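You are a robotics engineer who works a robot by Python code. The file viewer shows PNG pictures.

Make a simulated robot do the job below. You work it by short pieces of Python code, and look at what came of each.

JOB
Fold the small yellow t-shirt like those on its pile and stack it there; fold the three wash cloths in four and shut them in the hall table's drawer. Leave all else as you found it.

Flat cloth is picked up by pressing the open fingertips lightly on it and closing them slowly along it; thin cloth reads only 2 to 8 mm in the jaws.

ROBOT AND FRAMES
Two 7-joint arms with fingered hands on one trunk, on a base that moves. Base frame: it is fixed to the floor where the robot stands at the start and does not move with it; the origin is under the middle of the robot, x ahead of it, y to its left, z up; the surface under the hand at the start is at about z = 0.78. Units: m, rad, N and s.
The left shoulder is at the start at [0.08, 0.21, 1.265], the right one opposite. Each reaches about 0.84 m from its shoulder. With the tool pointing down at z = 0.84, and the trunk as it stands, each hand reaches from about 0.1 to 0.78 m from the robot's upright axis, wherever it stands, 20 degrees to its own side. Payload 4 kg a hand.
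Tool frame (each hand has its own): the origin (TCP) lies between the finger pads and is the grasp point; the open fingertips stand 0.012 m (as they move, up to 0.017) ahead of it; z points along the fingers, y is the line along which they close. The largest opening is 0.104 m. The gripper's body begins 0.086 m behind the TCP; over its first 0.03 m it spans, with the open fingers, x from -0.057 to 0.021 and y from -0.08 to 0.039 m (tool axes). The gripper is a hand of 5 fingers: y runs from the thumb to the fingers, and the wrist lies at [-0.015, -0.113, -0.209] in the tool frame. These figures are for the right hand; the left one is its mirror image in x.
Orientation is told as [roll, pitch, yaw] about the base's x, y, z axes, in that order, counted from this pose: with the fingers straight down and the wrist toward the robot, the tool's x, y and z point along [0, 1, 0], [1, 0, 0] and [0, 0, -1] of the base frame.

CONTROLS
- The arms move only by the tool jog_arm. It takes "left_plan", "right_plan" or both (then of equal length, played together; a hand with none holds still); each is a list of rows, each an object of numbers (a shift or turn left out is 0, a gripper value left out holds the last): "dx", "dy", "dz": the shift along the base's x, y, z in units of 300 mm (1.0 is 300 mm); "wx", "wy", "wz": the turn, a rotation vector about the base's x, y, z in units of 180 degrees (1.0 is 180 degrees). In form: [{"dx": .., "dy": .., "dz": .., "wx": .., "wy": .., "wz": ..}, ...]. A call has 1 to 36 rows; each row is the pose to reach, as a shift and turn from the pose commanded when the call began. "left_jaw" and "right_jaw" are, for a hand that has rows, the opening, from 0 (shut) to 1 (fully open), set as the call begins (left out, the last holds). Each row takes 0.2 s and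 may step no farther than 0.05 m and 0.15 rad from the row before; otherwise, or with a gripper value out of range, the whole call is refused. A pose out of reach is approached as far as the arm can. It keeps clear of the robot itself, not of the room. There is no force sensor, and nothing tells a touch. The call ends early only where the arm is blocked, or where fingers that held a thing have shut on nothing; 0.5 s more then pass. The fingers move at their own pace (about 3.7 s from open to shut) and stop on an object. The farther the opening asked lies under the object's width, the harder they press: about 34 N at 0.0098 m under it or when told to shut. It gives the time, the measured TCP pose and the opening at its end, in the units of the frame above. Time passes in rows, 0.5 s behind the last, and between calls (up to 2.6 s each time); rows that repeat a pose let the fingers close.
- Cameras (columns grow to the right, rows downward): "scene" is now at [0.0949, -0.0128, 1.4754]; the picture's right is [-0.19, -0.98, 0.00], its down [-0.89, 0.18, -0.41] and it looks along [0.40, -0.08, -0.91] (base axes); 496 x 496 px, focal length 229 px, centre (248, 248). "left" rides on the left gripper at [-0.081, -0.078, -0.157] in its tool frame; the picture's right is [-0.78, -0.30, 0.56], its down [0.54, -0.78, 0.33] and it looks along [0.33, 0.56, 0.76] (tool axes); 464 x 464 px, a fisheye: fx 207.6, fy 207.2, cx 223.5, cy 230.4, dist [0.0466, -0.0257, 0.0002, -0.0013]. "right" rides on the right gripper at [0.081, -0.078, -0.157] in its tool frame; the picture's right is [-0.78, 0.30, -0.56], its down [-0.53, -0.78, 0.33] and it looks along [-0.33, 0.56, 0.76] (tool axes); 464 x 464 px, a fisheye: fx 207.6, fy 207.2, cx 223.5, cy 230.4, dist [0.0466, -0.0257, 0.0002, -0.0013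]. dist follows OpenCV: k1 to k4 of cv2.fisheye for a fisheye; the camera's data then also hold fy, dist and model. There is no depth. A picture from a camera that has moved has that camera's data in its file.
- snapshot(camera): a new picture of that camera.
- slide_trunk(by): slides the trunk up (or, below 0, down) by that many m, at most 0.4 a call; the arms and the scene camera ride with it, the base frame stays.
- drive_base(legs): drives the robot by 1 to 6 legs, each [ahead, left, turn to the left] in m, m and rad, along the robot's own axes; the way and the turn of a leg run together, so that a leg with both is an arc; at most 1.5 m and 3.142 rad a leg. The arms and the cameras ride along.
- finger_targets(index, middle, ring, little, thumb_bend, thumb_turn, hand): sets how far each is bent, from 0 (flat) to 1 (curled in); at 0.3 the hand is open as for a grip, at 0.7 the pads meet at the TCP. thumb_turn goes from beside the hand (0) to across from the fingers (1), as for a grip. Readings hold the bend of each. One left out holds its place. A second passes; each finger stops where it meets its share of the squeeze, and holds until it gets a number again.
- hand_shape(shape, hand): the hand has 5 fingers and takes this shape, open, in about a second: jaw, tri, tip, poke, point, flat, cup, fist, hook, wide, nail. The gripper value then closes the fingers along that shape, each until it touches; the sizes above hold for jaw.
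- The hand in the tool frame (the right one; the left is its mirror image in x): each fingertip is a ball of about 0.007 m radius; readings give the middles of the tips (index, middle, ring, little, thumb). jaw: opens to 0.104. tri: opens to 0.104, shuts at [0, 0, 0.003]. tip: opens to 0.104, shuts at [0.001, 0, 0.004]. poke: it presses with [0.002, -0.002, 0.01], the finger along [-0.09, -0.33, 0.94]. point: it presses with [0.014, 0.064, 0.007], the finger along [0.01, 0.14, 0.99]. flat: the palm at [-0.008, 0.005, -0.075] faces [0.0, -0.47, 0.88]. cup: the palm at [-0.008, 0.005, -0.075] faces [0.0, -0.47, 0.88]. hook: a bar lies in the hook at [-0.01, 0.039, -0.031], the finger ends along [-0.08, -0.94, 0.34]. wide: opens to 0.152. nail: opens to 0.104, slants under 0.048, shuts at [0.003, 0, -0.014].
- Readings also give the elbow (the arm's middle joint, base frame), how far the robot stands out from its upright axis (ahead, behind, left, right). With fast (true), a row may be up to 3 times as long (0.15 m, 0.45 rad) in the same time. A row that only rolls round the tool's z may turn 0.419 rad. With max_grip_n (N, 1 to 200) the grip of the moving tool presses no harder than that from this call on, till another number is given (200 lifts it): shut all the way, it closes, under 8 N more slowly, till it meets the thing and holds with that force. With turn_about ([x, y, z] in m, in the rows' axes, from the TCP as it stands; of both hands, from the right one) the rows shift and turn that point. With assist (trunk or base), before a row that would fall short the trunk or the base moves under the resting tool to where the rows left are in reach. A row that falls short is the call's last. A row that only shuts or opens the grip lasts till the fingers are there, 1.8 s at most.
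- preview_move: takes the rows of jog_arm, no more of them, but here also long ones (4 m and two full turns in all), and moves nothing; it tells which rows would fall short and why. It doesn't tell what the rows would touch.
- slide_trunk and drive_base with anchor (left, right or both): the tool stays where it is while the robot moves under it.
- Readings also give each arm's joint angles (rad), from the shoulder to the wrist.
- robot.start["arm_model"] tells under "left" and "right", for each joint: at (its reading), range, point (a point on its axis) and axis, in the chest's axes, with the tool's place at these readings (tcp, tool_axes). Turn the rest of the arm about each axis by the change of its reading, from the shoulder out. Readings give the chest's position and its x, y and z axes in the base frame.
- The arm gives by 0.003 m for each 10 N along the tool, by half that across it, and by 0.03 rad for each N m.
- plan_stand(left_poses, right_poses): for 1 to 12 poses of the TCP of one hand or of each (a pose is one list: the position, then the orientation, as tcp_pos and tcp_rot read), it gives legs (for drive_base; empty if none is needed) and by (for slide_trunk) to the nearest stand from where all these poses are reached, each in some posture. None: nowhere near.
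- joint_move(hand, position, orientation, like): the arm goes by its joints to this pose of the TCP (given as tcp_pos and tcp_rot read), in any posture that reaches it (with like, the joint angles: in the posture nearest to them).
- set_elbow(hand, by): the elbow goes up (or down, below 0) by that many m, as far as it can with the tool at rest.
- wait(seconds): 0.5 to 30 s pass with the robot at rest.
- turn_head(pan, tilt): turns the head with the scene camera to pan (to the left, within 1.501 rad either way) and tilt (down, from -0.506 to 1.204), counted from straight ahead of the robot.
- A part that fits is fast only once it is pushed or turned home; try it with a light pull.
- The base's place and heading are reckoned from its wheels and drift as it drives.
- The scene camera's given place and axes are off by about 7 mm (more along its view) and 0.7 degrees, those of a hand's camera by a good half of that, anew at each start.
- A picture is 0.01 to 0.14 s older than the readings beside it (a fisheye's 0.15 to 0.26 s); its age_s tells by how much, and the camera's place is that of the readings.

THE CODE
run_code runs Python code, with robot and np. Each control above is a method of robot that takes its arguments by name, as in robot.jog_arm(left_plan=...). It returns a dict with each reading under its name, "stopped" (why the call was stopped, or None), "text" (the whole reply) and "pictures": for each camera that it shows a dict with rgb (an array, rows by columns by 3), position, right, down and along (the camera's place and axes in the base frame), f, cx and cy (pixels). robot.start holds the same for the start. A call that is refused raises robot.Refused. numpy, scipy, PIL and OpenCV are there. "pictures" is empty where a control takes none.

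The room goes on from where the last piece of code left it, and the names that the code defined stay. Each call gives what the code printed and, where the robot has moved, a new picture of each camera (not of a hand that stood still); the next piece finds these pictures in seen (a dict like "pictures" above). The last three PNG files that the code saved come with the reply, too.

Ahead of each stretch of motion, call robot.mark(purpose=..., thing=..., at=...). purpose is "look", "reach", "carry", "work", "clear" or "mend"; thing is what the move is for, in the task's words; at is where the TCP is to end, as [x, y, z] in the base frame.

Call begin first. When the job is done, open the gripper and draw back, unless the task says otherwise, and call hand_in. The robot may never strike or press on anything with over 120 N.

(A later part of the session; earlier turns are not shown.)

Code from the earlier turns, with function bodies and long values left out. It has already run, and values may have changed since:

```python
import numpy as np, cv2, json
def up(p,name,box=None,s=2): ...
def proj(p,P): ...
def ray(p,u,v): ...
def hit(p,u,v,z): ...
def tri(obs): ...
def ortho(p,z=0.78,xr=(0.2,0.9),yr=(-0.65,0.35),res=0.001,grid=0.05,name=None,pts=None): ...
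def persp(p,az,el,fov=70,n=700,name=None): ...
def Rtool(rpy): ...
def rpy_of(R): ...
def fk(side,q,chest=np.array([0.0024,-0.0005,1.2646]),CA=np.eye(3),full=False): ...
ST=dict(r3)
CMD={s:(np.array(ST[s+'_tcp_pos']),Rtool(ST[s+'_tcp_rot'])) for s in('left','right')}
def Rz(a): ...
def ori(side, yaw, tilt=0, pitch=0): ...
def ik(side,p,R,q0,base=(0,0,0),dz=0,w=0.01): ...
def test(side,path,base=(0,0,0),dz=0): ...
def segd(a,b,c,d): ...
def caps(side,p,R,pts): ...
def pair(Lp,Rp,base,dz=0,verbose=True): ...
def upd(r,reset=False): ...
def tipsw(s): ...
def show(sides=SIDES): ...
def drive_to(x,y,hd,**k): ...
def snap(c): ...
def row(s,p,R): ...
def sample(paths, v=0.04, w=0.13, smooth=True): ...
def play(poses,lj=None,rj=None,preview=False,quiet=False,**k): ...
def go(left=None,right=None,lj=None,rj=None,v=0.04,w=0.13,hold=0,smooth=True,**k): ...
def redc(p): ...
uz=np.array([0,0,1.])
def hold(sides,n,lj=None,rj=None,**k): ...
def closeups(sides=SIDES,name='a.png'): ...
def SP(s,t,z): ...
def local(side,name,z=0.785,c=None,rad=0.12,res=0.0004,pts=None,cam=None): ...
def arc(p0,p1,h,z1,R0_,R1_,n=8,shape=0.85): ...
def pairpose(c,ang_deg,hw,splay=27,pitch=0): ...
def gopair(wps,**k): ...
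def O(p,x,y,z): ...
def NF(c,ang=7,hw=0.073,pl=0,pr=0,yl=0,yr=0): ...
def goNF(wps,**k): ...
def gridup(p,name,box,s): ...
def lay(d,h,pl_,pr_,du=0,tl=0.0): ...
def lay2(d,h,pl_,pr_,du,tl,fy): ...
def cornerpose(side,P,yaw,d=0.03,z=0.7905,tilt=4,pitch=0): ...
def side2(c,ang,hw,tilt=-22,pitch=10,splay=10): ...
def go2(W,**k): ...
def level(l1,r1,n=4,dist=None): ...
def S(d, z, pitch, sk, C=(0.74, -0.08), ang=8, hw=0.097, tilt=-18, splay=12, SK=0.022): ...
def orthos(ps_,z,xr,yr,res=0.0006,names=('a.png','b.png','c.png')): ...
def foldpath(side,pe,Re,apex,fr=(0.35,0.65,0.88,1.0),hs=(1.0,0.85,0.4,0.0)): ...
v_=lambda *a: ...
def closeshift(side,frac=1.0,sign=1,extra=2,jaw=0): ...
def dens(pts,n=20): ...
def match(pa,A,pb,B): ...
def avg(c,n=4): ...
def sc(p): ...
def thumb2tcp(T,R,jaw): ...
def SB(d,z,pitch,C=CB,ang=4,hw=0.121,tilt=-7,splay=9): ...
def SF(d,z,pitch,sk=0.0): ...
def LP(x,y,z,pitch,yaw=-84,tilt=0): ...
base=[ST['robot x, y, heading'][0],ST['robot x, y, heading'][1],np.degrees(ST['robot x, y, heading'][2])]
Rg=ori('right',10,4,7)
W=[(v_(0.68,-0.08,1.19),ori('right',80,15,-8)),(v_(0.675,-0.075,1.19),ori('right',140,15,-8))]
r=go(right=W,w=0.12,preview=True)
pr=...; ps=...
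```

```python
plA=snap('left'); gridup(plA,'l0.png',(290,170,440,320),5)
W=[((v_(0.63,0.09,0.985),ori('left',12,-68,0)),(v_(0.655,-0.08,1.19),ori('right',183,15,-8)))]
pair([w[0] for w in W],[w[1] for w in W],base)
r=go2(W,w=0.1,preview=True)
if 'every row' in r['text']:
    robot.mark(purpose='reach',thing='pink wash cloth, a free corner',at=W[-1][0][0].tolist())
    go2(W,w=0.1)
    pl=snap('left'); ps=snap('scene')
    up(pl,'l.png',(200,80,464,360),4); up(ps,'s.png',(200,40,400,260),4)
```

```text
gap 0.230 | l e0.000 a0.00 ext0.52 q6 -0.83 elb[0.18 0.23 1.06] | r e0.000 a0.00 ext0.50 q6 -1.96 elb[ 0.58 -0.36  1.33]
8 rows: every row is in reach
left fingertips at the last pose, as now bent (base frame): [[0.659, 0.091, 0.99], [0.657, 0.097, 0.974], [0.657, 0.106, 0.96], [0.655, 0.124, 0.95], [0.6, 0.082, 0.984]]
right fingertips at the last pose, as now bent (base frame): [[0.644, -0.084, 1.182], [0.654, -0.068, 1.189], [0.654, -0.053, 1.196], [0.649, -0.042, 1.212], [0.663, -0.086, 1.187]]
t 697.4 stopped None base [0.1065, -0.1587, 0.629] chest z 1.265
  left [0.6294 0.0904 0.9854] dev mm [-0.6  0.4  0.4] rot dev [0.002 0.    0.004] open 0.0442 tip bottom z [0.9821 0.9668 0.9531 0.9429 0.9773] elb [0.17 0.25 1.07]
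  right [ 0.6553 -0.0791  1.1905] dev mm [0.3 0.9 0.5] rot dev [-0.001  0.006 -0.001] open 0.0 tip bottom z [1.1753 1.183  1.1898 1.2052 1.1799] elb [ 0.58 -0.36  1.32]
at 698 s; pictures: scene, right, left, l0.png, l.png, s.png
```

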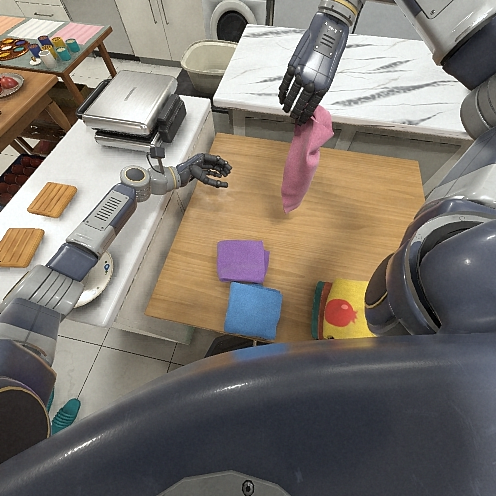

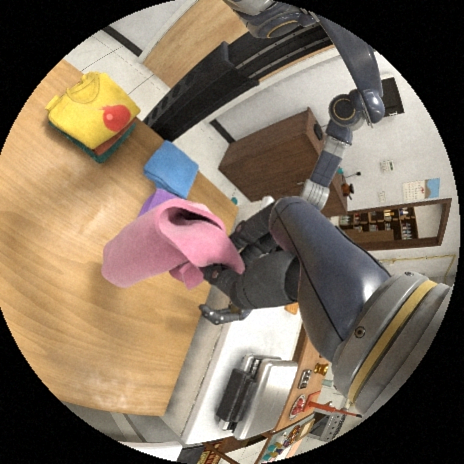

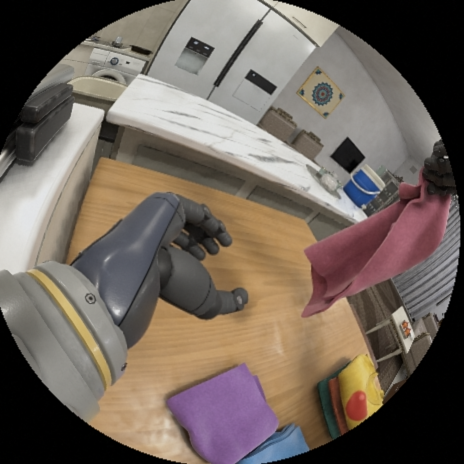

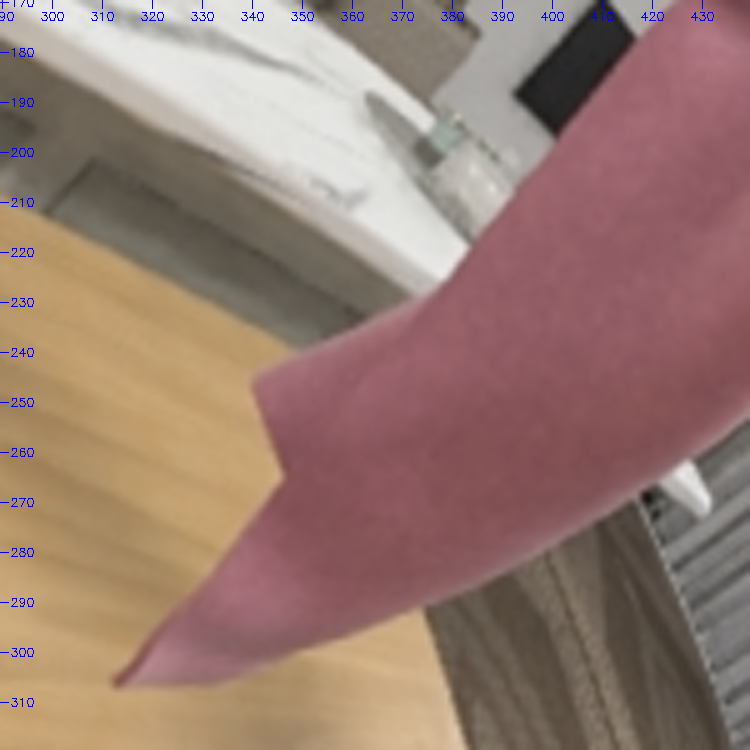

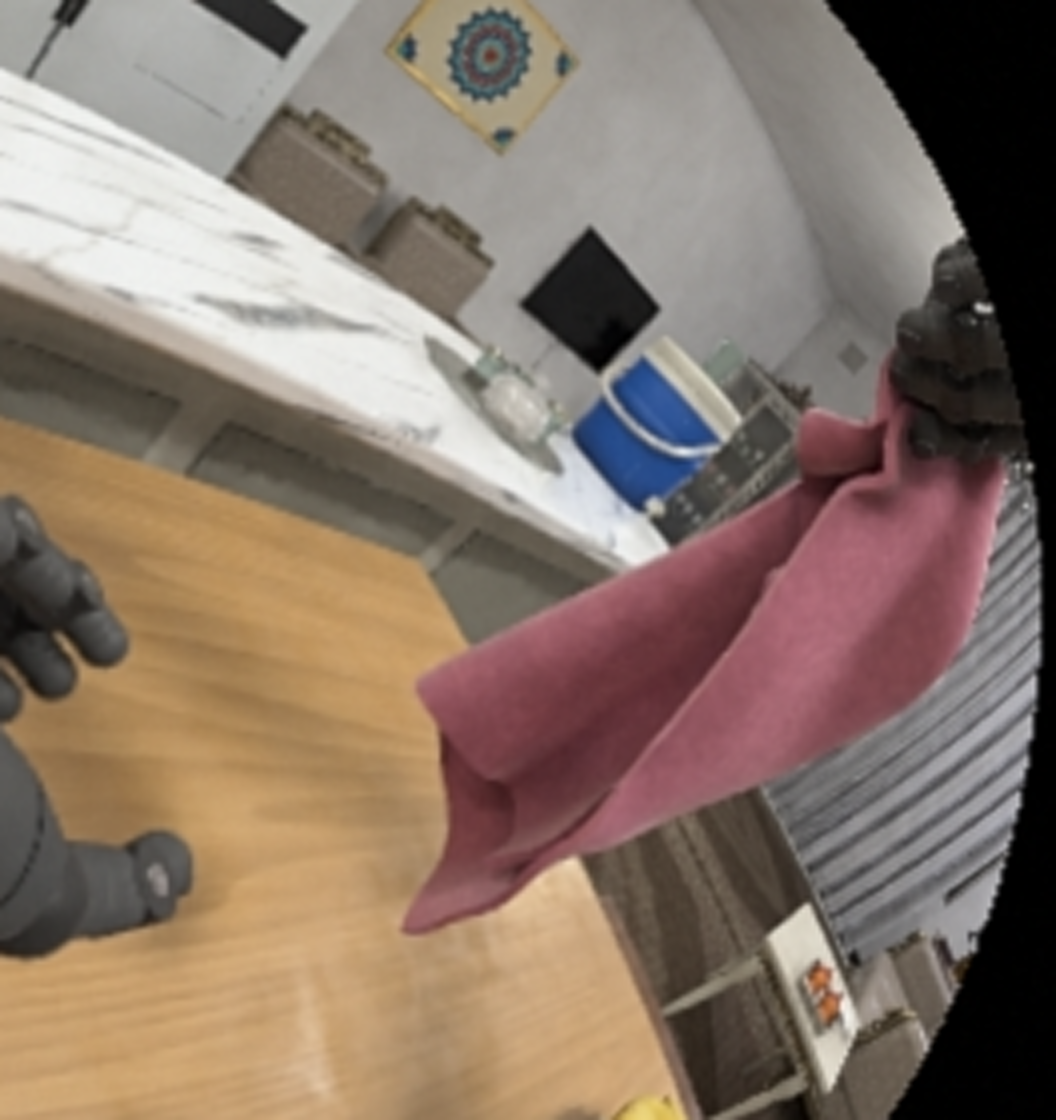

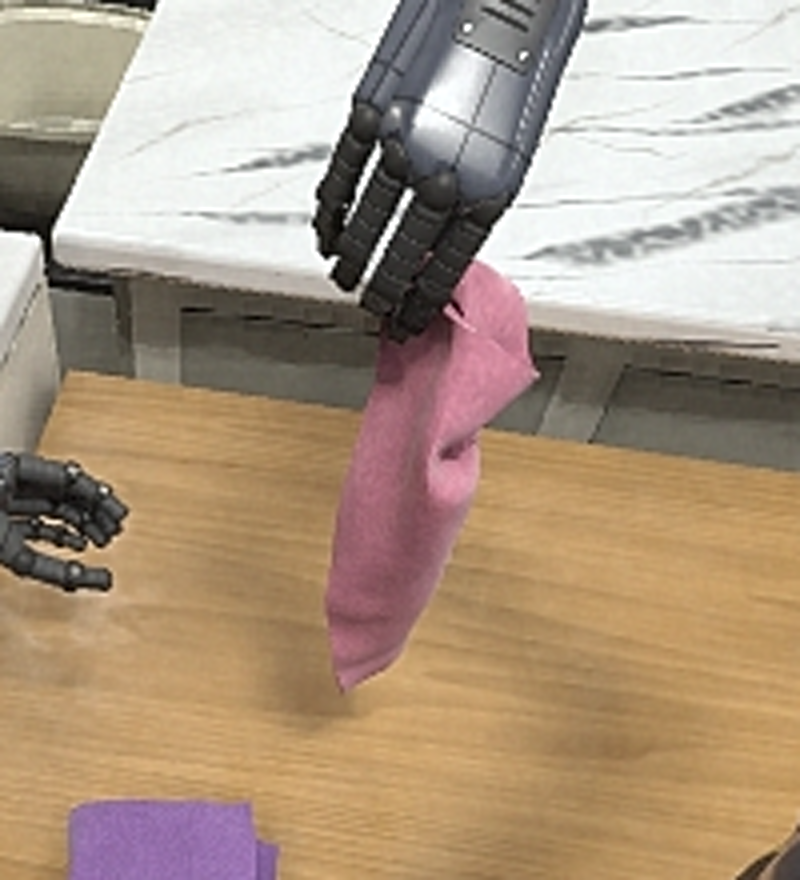

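```python
pl=snap('left'); ps=snap('scene'); pr=snap('right')
gridup(pl,'l.png',(290,230,390,330),10); gridup(ps,'s.png',(270,160,320,220),16); gridup(pr,'r.png',(90,190,250,310),6)
```

```text
at 699 s; pictures: l.png, s.png, r.png
```

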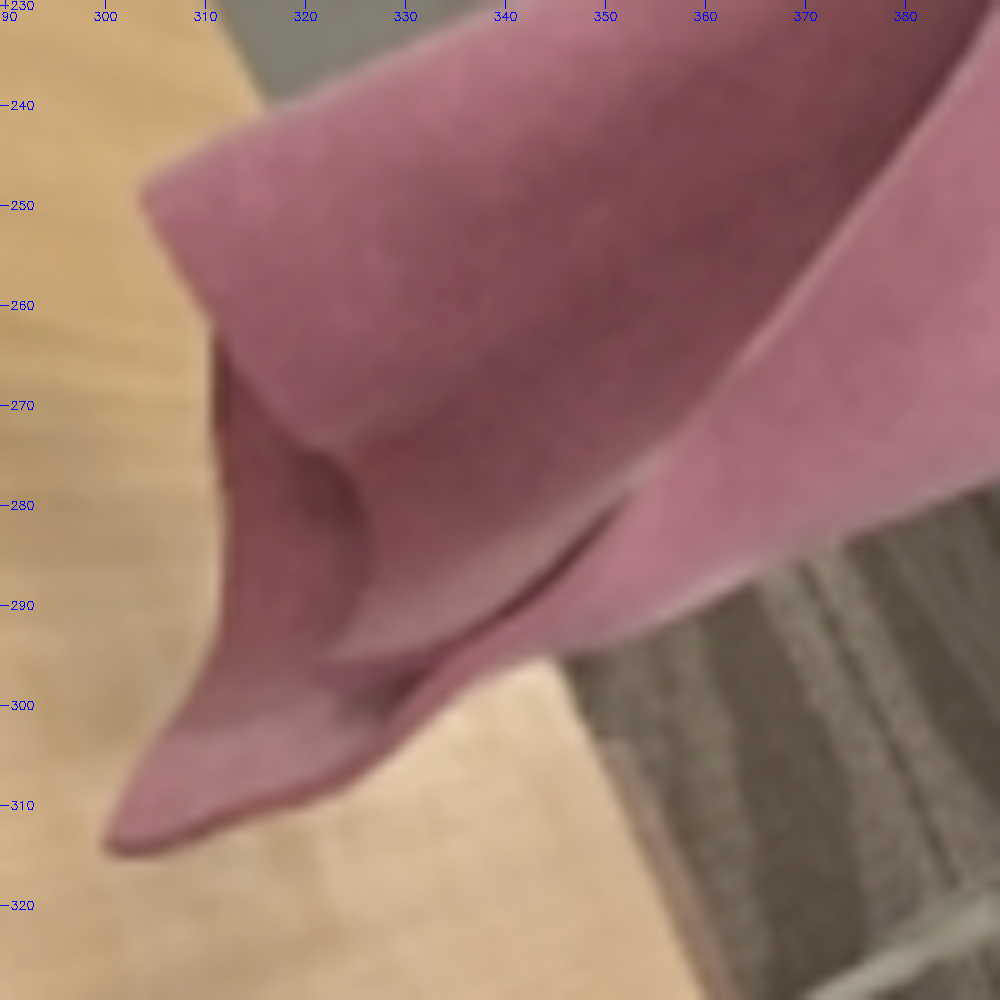

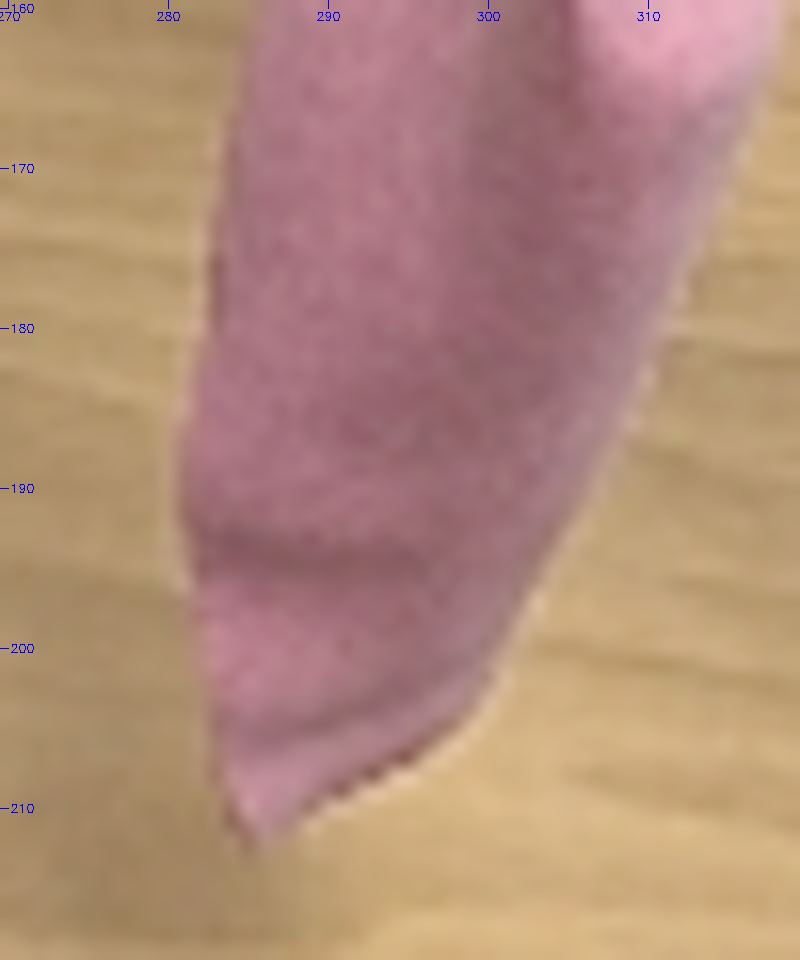

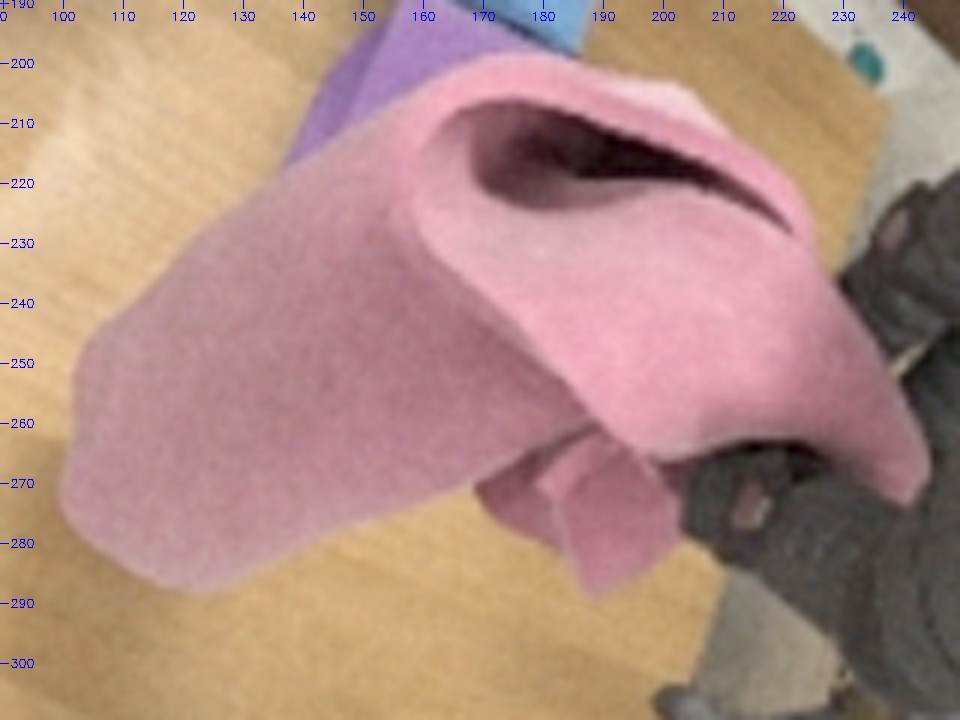

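```python
ps2=sc(ps)
print('tip',tri([(pl,300,314),(ps2,285.3,212.5)]))
print('up edge'); match(pl,[(305,314),(313,311),(322,308),(329,302),(337,295),(346,287),(356,274)],ps2,[(285,212.5),(283,207),(282,200),(281,191),(282,182),(283.5,170),(285.5,160)])
print('bottom edge'); match(pl,[(302,309),(306,302),(310,296),(312,288),(312,278),(311,266)],ps2,[(285.3,212.5),(290,209.5),(295,207),(299,204),(302,197)])
print(pl['position'],ps2['position'])
for d in (0.24,0.26,0.28,0.30): print(d,(np.array(pl['position'])+d*ray(pl,321,296)).round(3))
```

```text
tip (array([ 0.61867884, -0.10209639,  0.90788167]), [0.0049, 0.0049])
up edge
(305, 314) [283. 207.] [ 0.614 -0.091  0.929] [0.0002, 0.0002]
(313, 311) [282.5 203.7] [ 0.612 -0.088  0.947] [0.0002, 0.0002]
(322, 308) [282. 200.] [ 0.608 -0.084  0.966] [0.0001, 0.0001]
(329, 302) [281.5 195.7] [ 0.609 -0.081  0.981] [0.0002, 0.0002]
(337, 295) [281.1 190.5] [ 0.611 -0.076  0.999] [0.0001, 0.0001]
(346, 287) [281.6 185.3] [ 0.613 -0.075  1.016] [0.0002, 0.0002]
(356, 274) [282.6 177.6] [ 0.62  -0.073  1.037] [0.0003, 0.0003]
bottom edge
(302, 309) [292.1 208.4] [ 0.634 -0.117  0.908] [0.0001, 0.0001]
(306, 302) [296.9 205.6] [ 0.646 -0.129  0.913] [0.0002, 0.0002]
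(310, 296) [299.8 202.2] [ 0.654 -0.134  0.922] [0.0002, 0.0002]
(312, 288) [301.8 197.4] [ 0.666 -0.136  0.93 ] [0.0001, 0.0001]
(312, 278) [302. 197.] [ 0.677 -0.136  0.932] [0.0085, 0.0085]
(311, 266) [302. 197.] [ 0.689 -0.135  0.934] [0.0192, 0.0192]
[0.5293 0.1865 1.121 ] [ 0.1904 -0.1256  1.4785]
0.24 [ 0.6   -0.014  1.01 ]
0.26 [ 0.606 -0.031  1.   ]
0.28 [ 0.612 -0.047  0.991]
0.3 [ 0.618 -0.064  0.982]
at 699 s; pictures: none, as the robot has not moved
```

```python
RL=ori('left',45,-84,0); apL=np.array([0.707,-0.707,0])
PL=v_(0.632,-0.114,0.934)
W=[(v_(0.58,0.0,0.955),ori('left',35,-78,0)),(PL-0.065*apL+0.003*uz,RL)]
pair(W,[CMD['right']]*2,base)
r=go(left=W,v=0.03,preview=True)
if 'every row' in r['text']:
    robot.mark(purpose='reach',thing='pink wash cloth, lowest corner',at=PL.tolist())
    go(left=W,v=0.03,lj=0.5)
    pl=snap('left'); ps=snap('scene')
    gridup(pl,'l.png',(180,190,340,330),6); gridup(ps,'s.png',(245,160,320,235),12)
```

```text
gap 0.218 | l e0.000 a0.00 ext0.43 q6 -0.28 elb[0.07 0.13 0.97] | r e0.000 a0.00 ext0.50 q6 -1.96 elb[ 0.58 -0.36  1.33]
  gap 0.216 | l e0.000 a0.00 ext0.45 q6 0.22 elb[0.08 0.11 0.97] | r e0.000 a0.00 ext0.50 q6 -1.96 elb[ 0.58 -0.36  1.33]
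6 rows: every row is in reach
left fingertips at the last pose, as now bent (base frame): [[0.609, -0.05, 0.943], [0.608, -0.049, 0.926], [0.605, -0.045, 0.911], [0.596, -0.033, 0.896], [0.566, -0.09, 0.937]]
t 701.0 stopped None base [0.1065, -0.1587, 0.631] chest z 1.2651
  left [ 0.5852 -0.0671  0.9372] dev mm [-0.8  0.9  0.2] rot dev [-0.003  0.003  0.006] open 0.0504 tip bottom z [0.9362 0.9184 0.9032 0.8881 0.9302] elb [0.12 0.18 1.  ]
at 702 s; pictures: scene, left, l.png, s.png
```

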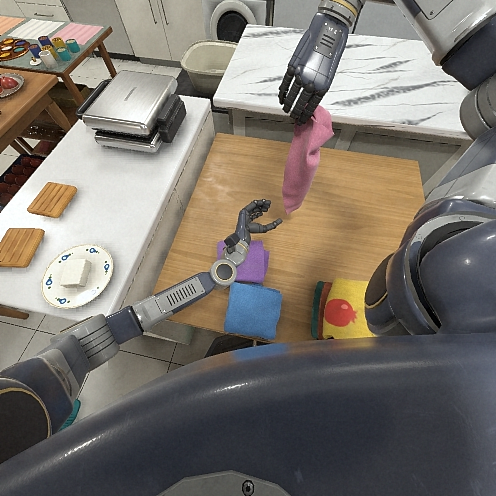

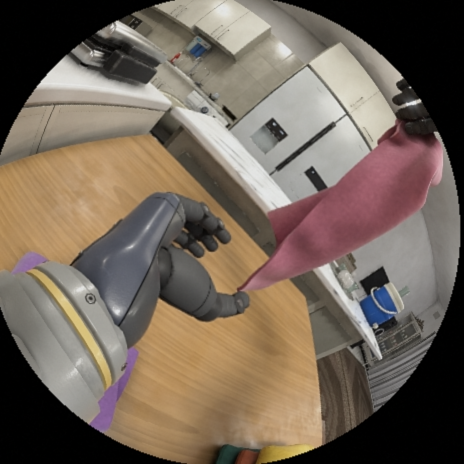

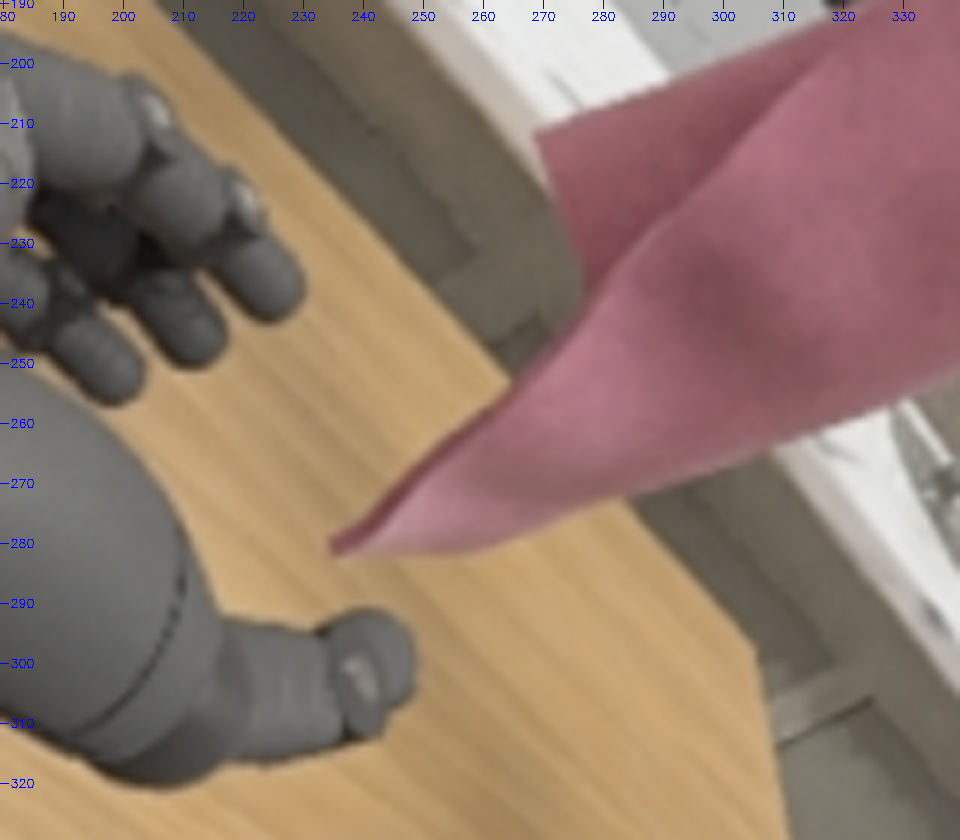

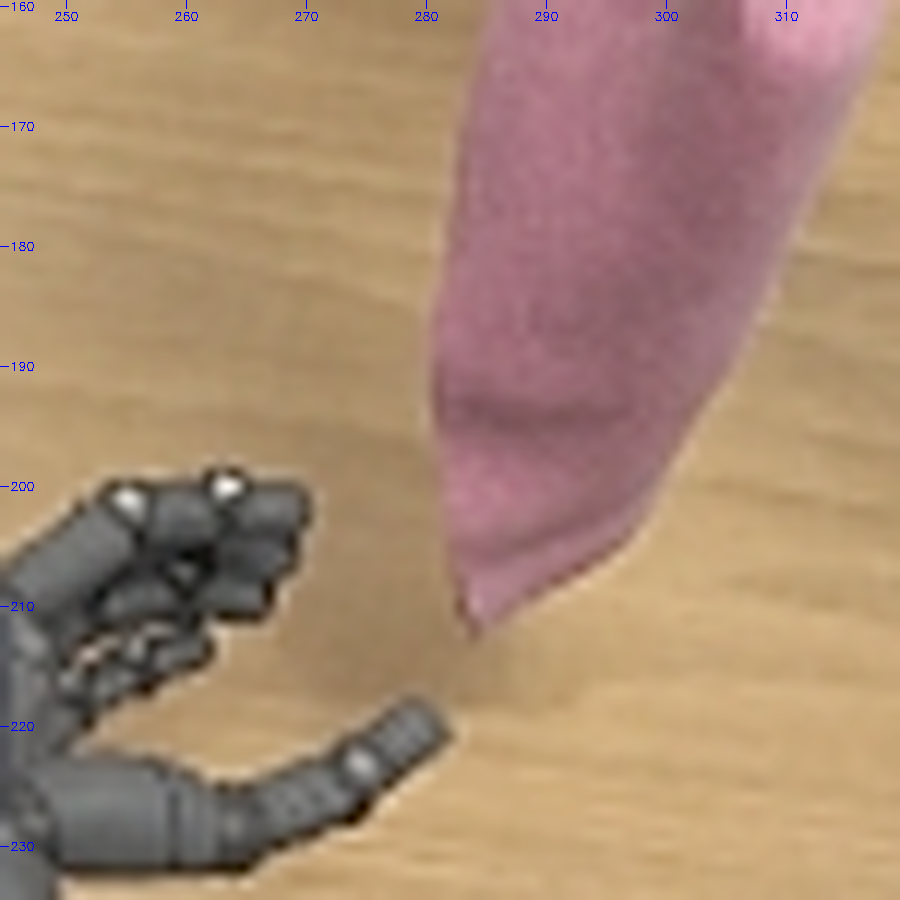

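```python
ps2=sc(ps); T=tipsw('left')
print('thumb pred',proj(ps2,T[4]).round(1),'index',proj(ps2,T[0]).round(1))
print('tip',tri([(pl,235,280.5),(ps2,284,212.5)]))
print('up edge'); match(pl,[(243,275),(252,265),(263,257),(274,244),(285,230)],ps2,[(284,212.5),(282,206),(281.3,200),(280.5,191),(281.5,182),(283.5,170)])
print('bottom edge'); match(pl,[(245,282),(258,282),(268,279)],ps2,[(284,212.5),(290,208.5),(296,205),(299,201),(302,195)])
```

```text
thumb pred [279.4 219.2] index [268.4 200.6]
tip (array([ 0.60602425, -0.09528292,  0.92116175]), [0.0052, 0.0052])
up edge
(243, 275) [282.3 207. ] [ 0.607 -0.09   0.936] [0.0001, 0.0001]
(252, 265) [281.7 203.5] [ 0.607 -0.086  0.952] [0.0001, 0.0001]
(263, 257) [281.4 200.6] [ 0.604 -0.084  0.968] [0.0, 0.0]
(274, 244) [280.9 195.7] [ 0.606 -0.08   0.984] [0.0002, 0.0002]
(285, 230) [280.5 191. ] [ 0.608 -0.076  1.   ] [0.0002, 0.0002]
bottom edge
(245, 282) [298.5 201.6] [ 0.68  -0.131  0.891] [0.0001, 0.0001]
(258, 282) [298.7 201.4] [ 0.658 -0.131  0.918] [0.0, 0.0]
(268, 279) [299.8 199.4] [ 0.653 -0.132  0.934] [0.0001, 0.0001]
at 702 s; pictures: none, as the robot has not moved
```

```python
RL=ori('left',49,-84,0); PL=v_(0.628,-0.109,0.938)
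robot.mark(purpose='reach',thing='pink wash cloth, lowest corner',at=PL.tolist())
go(left=[(PL,RL)],v=0.018)
p1=snap('left')
hold(['left'],2,0,None)
pl=snap('left'); ps=snap('scene')
print(np.array(ST['left_fingertips']).round(4))
gridup(p1,'l0.png',(170,200,310,330),6); gridup(pl,'l.png',(170,200,310,330),6); gridup(ps,'s.png',(245,160,320,235),12)
```

```text
t 703.6 stopped None base [0.1064, -0.1587, 0.629] chest z 1.2652
  left [ 0.6273 -0.1085  0.9381] dev mm [-0.7  0.5  0.1] rot dev [-0.002  0.005 -0.003] open 0.0504 tip bottom z [0.937  0.9193 0.9041 0.889  0.9312] elb [0.18 0.15 1.01]
t 706.7 stopped None base [0.1065, -0.1587, 0.629] chest z 1.2652
  left [ 0.6273 -0.108   0.9381] dev mm [-0.7  1.   0.1] rot dev [-0.002  0.005 -0.003] open 0.0 tip bottom z [0.9378 0.9188 0.9045 0.89   0.9304] elb [0.18 0.15 1.01]
[[-0.0073  0.0069  0.0045]
 [ 0.0119  0.0012  0.0047]
 [ 0.0267  0.0001  0.0003]
 [ 0.0427  0.0018 -0.0126]
 [ 0.0003 -0.0057  0.0039]]
at 707 s; pictures: scene, left, l0.png, l.png, s.png
```

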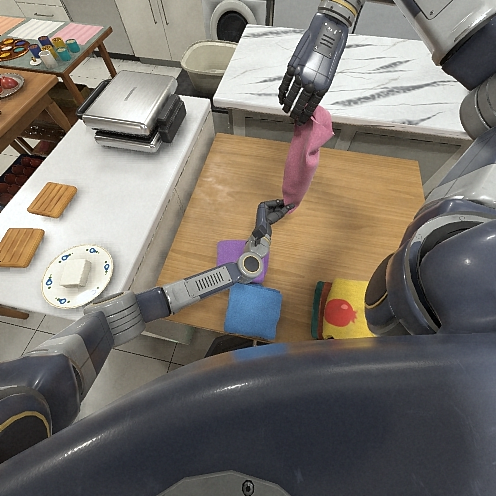

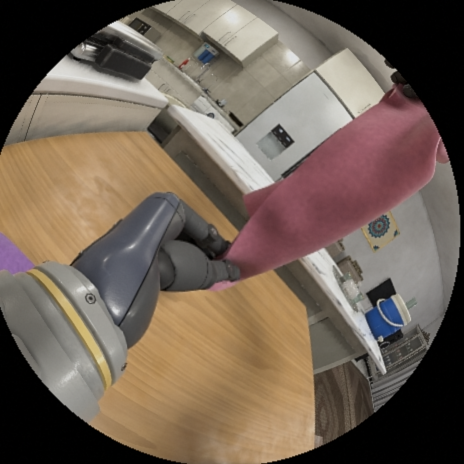

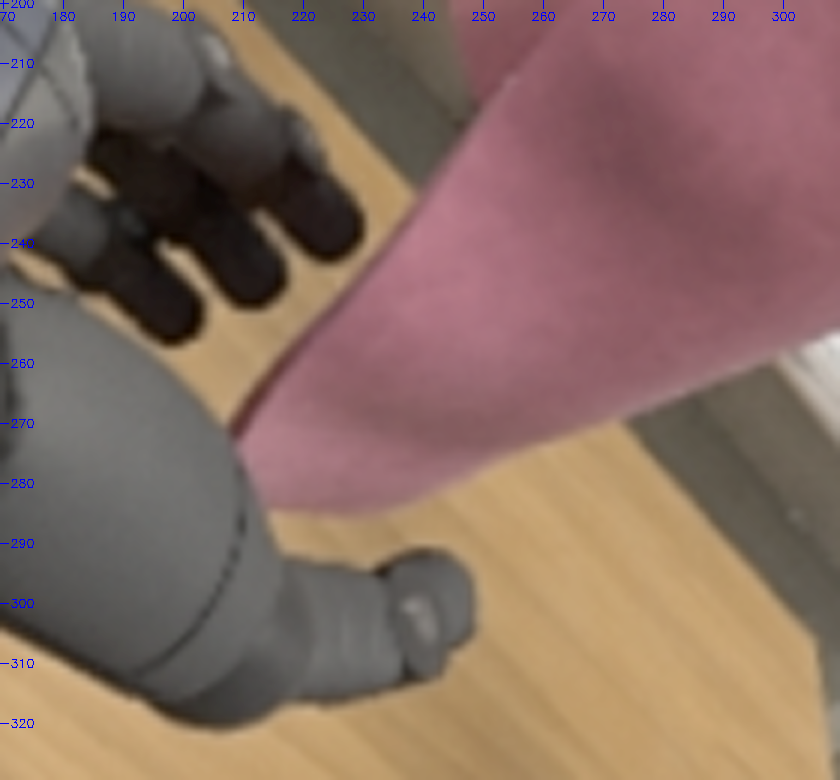

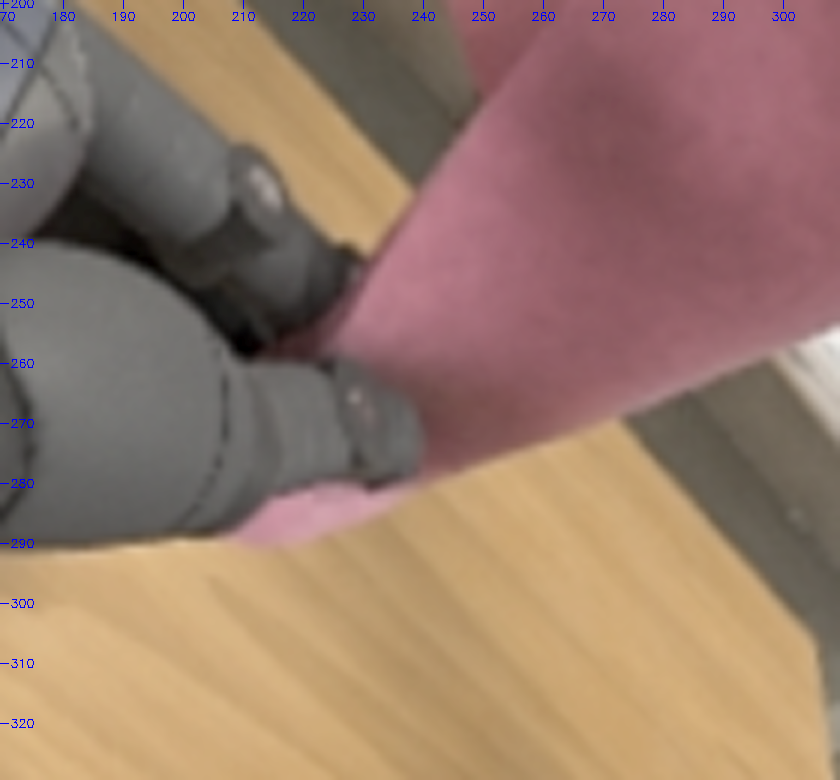

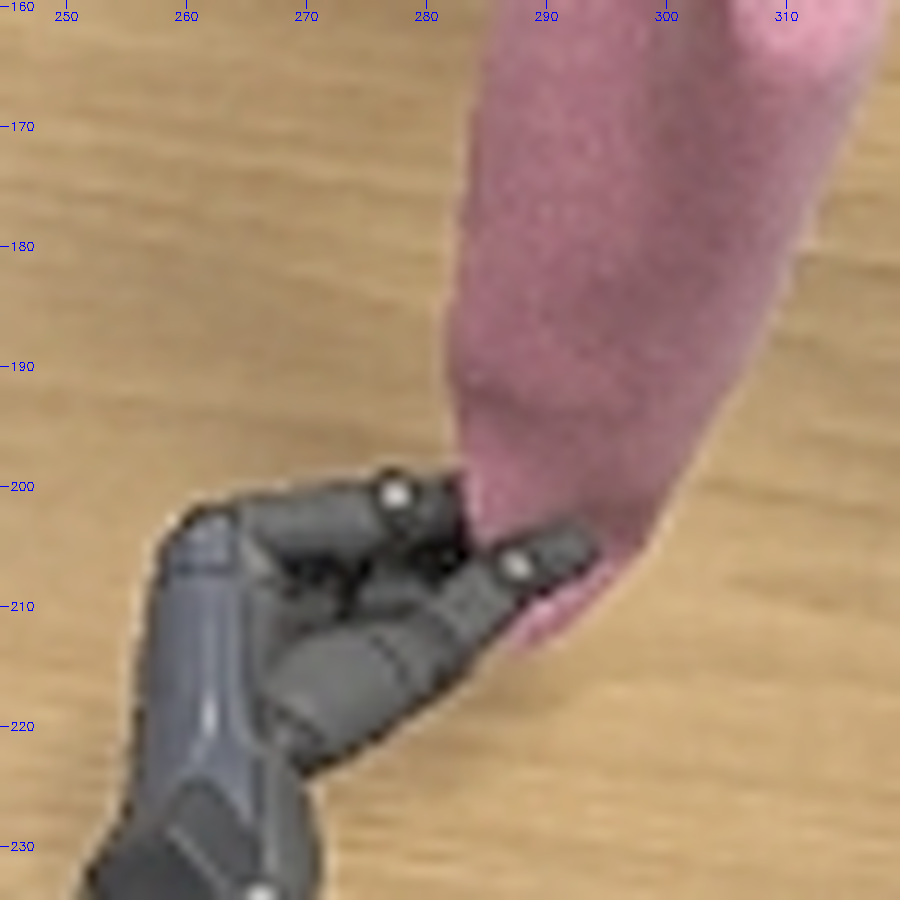

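```python
W=[((v_(0.63,-0.02,1.01),ori('left',10,-55,-5)),(v_(0.655,-0.14,1.19),ori('right',145,10,-5))),
   ((v_(0.625,0.0,1.12),ori('left',-35,-10,-12)),(v_(0.65,-0.215,1.13),ori('right',100,-5,0))),
   ((v_(0.62,-0.03,1.19),ori('left',-75,35,-20)),(v_(0.635,-0.21,1.06),ori('right',60,-25,5)))]
pair([w[0] for w in W],[w[1] for w in W],base)
pp=sample({'left':[w[0] for w in W],'right':[w[1] for w in W]},0.03,0.11,True)
print([round(float(np.linalg.norm(a[0]-b[0])),3) for a,b in zip(pp['left'],pp['right'])])
r=go2(W,v=0.03,w=0.11,preview=True)
if 'every row' in r['text']:
    robot.mark(purpose='work',thing='pink wash cloth, hang it from its corner',at=W[-1][0][0].tolist())
    go2(W,v=0.03,w=0.11)
    pr=snap('right'); pl=snap('left'); ps=snap('scene')
    up(pr,'r.png',(0,100,330,400),3); up(pl,'l.png',(134,100,464,400),3); up(ps,'s.png',(200,40,400,260),4)
```

```text
gap 0.136 | l e0.000 a0.00 ext0.49 q6 -0.50 elb[0.23 0.27 1.16] | r e0.000 a0.00 ext0.46 q6 -1.75 elb[ 0.54 -0.44  1.32]
  gap 0.115 | l e0.000 a0.00 ext0.56 q6 -1.33 elb[0.32 0.18 1.31] | r e0.000 a0.00 ext0.42 q6 -1.47 elb[ 0.48 -0.52  1.3 ]
  gap 0.127 | l e0.000 a0.00 ext0.47 q6 -1.06 elb[0.29 0.19 1.38] | r e0.000 a0.00 ext0.37 q6 -1.02 elb[ 0.42 -0.56  1.26]
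[0.246, 0.238, 0.232, 0.228, 0.224, 0.222, 0.22, 0.219, 0.217, 0.215, 0.212, 0.211, 0.21, 0.21, 0.211, 0.213, 0.215, 0.216, 0.217, 0.216, 0.216, 0.216, 0.216, 0.216, 0.216, 0.217, 0.219, 0.22, 0.223]
29 rows: every row is in reach
left fingertips at the last pose, as now bent (base frame): [[0.619, -0.034, 1.181], [0.632, -0.025, 1.194], [0.641, -0.023, 1.206], [0.649, -0.027, 1.224], [0.618, -0.022, 1.189]]
right fingertips at the last pose, as now bent (base frame): [[0.635, -0.195, 1.059], [0.642, -0.214, 1.053], [0.656, -0.221, 1.048], [0.673, -0.23, 1.054], [0.625, -0.209, 1.062]]
t 713.7 stopped None base [0.1065, -0.1587, 0.629] chest z 1.2658
  left [ 0.6191 -0.0293  1.19  ] dev mm [-0.9  0.7  0. ] rot dev [ 0.004  0.    -0.   ] open 0.0 tip bottom z [1.1728 1.1859 1.1981 1.2167 1.1803] elb [0.29 0.2  1.37]
  right [ 0.6347 -0.2092  1.0602] dev mm [-0.3  0.8  0.2] rot dev [-0.002  0.001 -0.001] open 0.0 tip bottom z [1.0528 1.0438 1.041  1.046  1.0535] elb [ 0.41 -0.56  1.23]
at 714 s; pictures: scene, right, left, r.png, l.png, s.png
```

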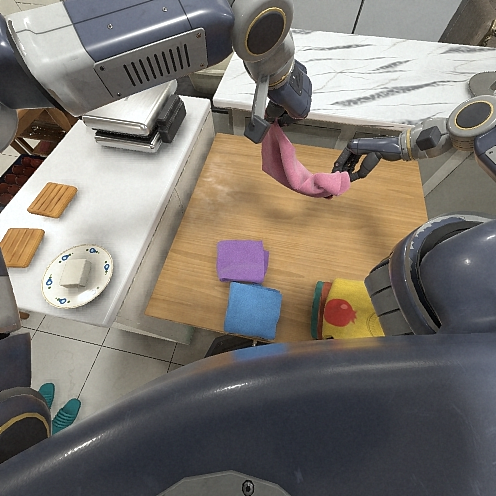

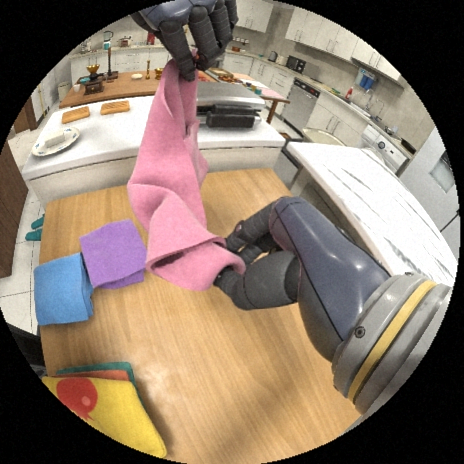

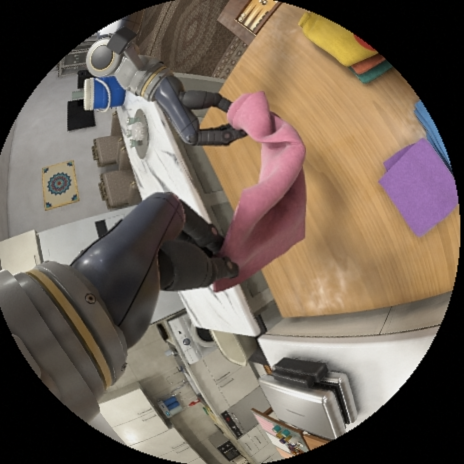

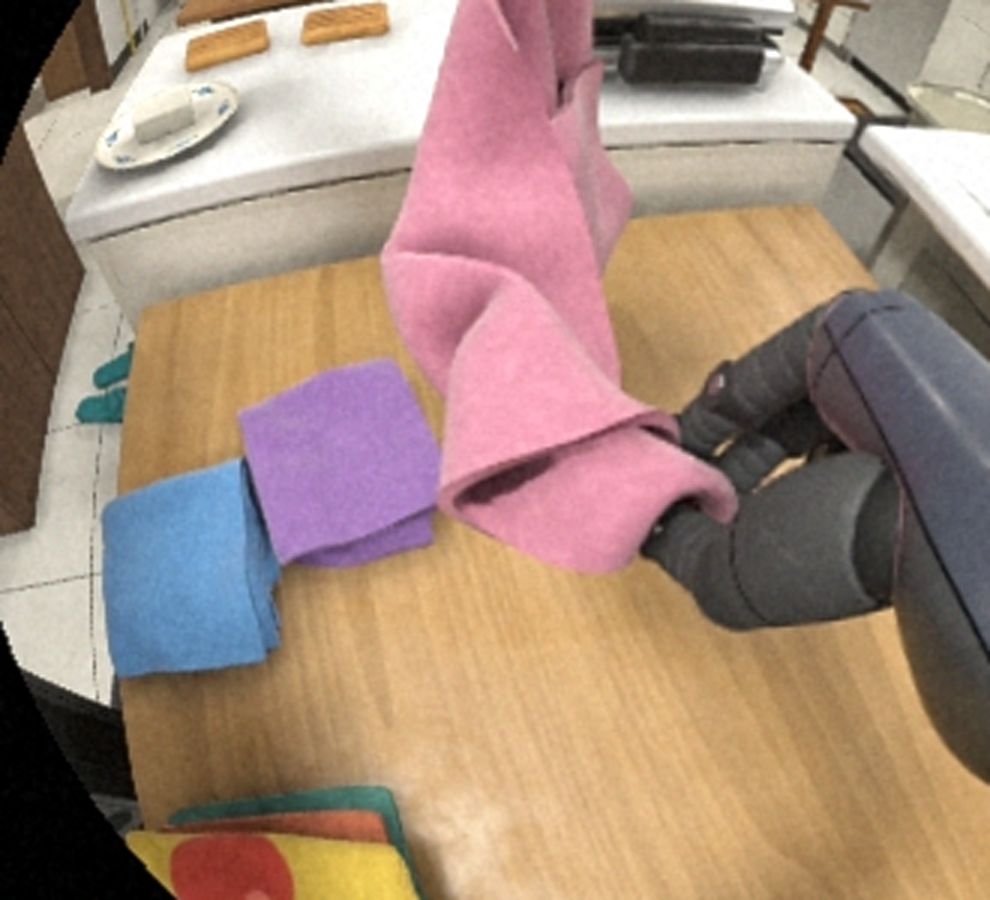

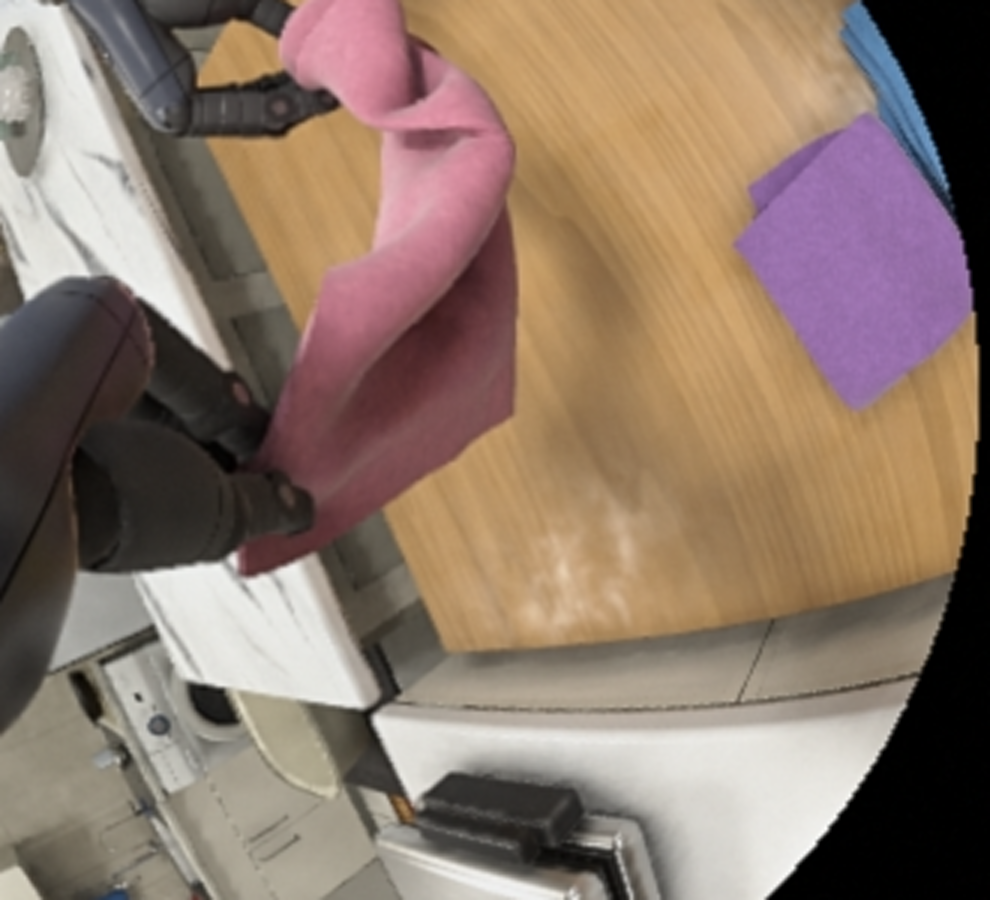

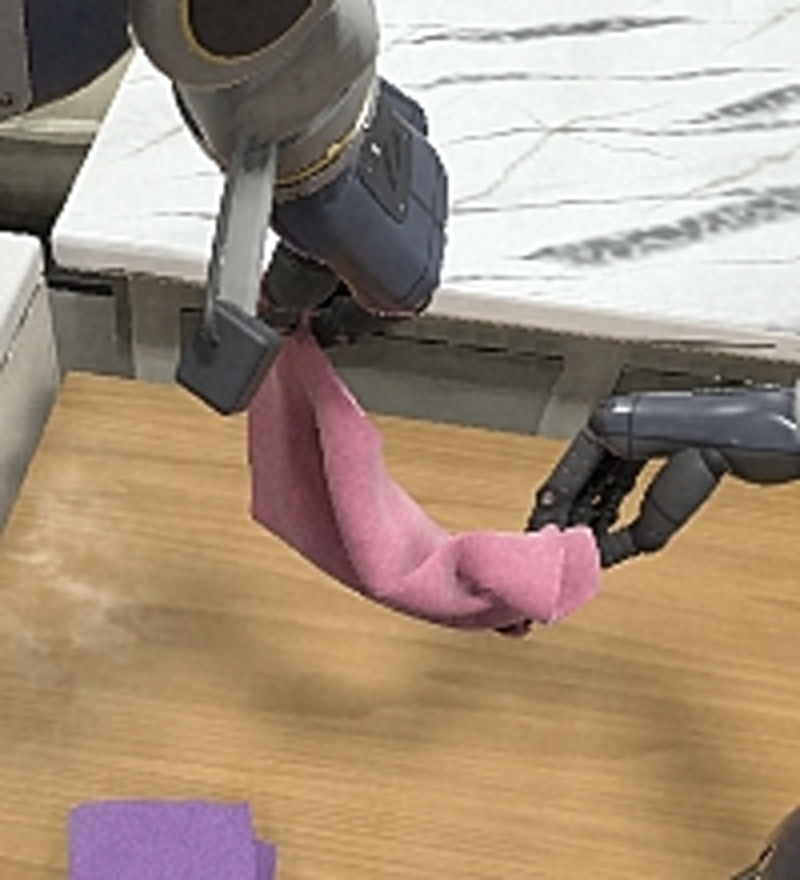

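```python
robot.mark(purpose='work',thing='pink wash cloth, let it unroll',at=[0.645,-0.13,0.995])
go(right=[(v_(0.645,-0.13,0.995),ori('right',45,-48,3))],v=0.025,quiet=True)
hold(['right'],2,None,0.62)
robot.mark(purpose='clear',thing='pink wash cloth',at=[0.66,-0.23,0.965])
go(right=[(v_(0.66,-0.175,0.985),ori('right',40,-58,0)),(v_(0.66,-0.23,0.965),ori('right',25,-70,0))],v=0.025)
pr=snap('right'); pl=snap('left'); ps=snap('scene')
up(pr,'r.png',(0,60,330,400),3); up(pl,'l.png',(134,100,464,400),3); up(ps,'s.png',(200,40,400,260),4)
```

```text
t 717.2 stopped None base [0.1065, -0.1587, 0.629] chest z 1.266
  right [ 0.6446 -0.1294  0.9948] dev mm [-0.4  0.6 -0.2] rot dev [0.001 0.001 0.003] open 0.0667 tip bottom z [0.9915 0.9782 0.9679 0.9649 0.9842] elb [ 0.44 -0.52  1.16]
t 718.9 stopped None base [0.1065, -0.1587, 0.629] chest z 1.2651
  right [ 0.6603 -0.2291  0.9651] dev mm [0.3 0.9 0.1] rot dev [ 0.     0.    -0.001] open 0.066 tip bottom z [0.9629 0.9464 0.9314 0.9214 0.9568] elb [ 0.36 -0.53  1.11]
at 720 s; pictures: scene, right, r.png, l.png, s.png
```

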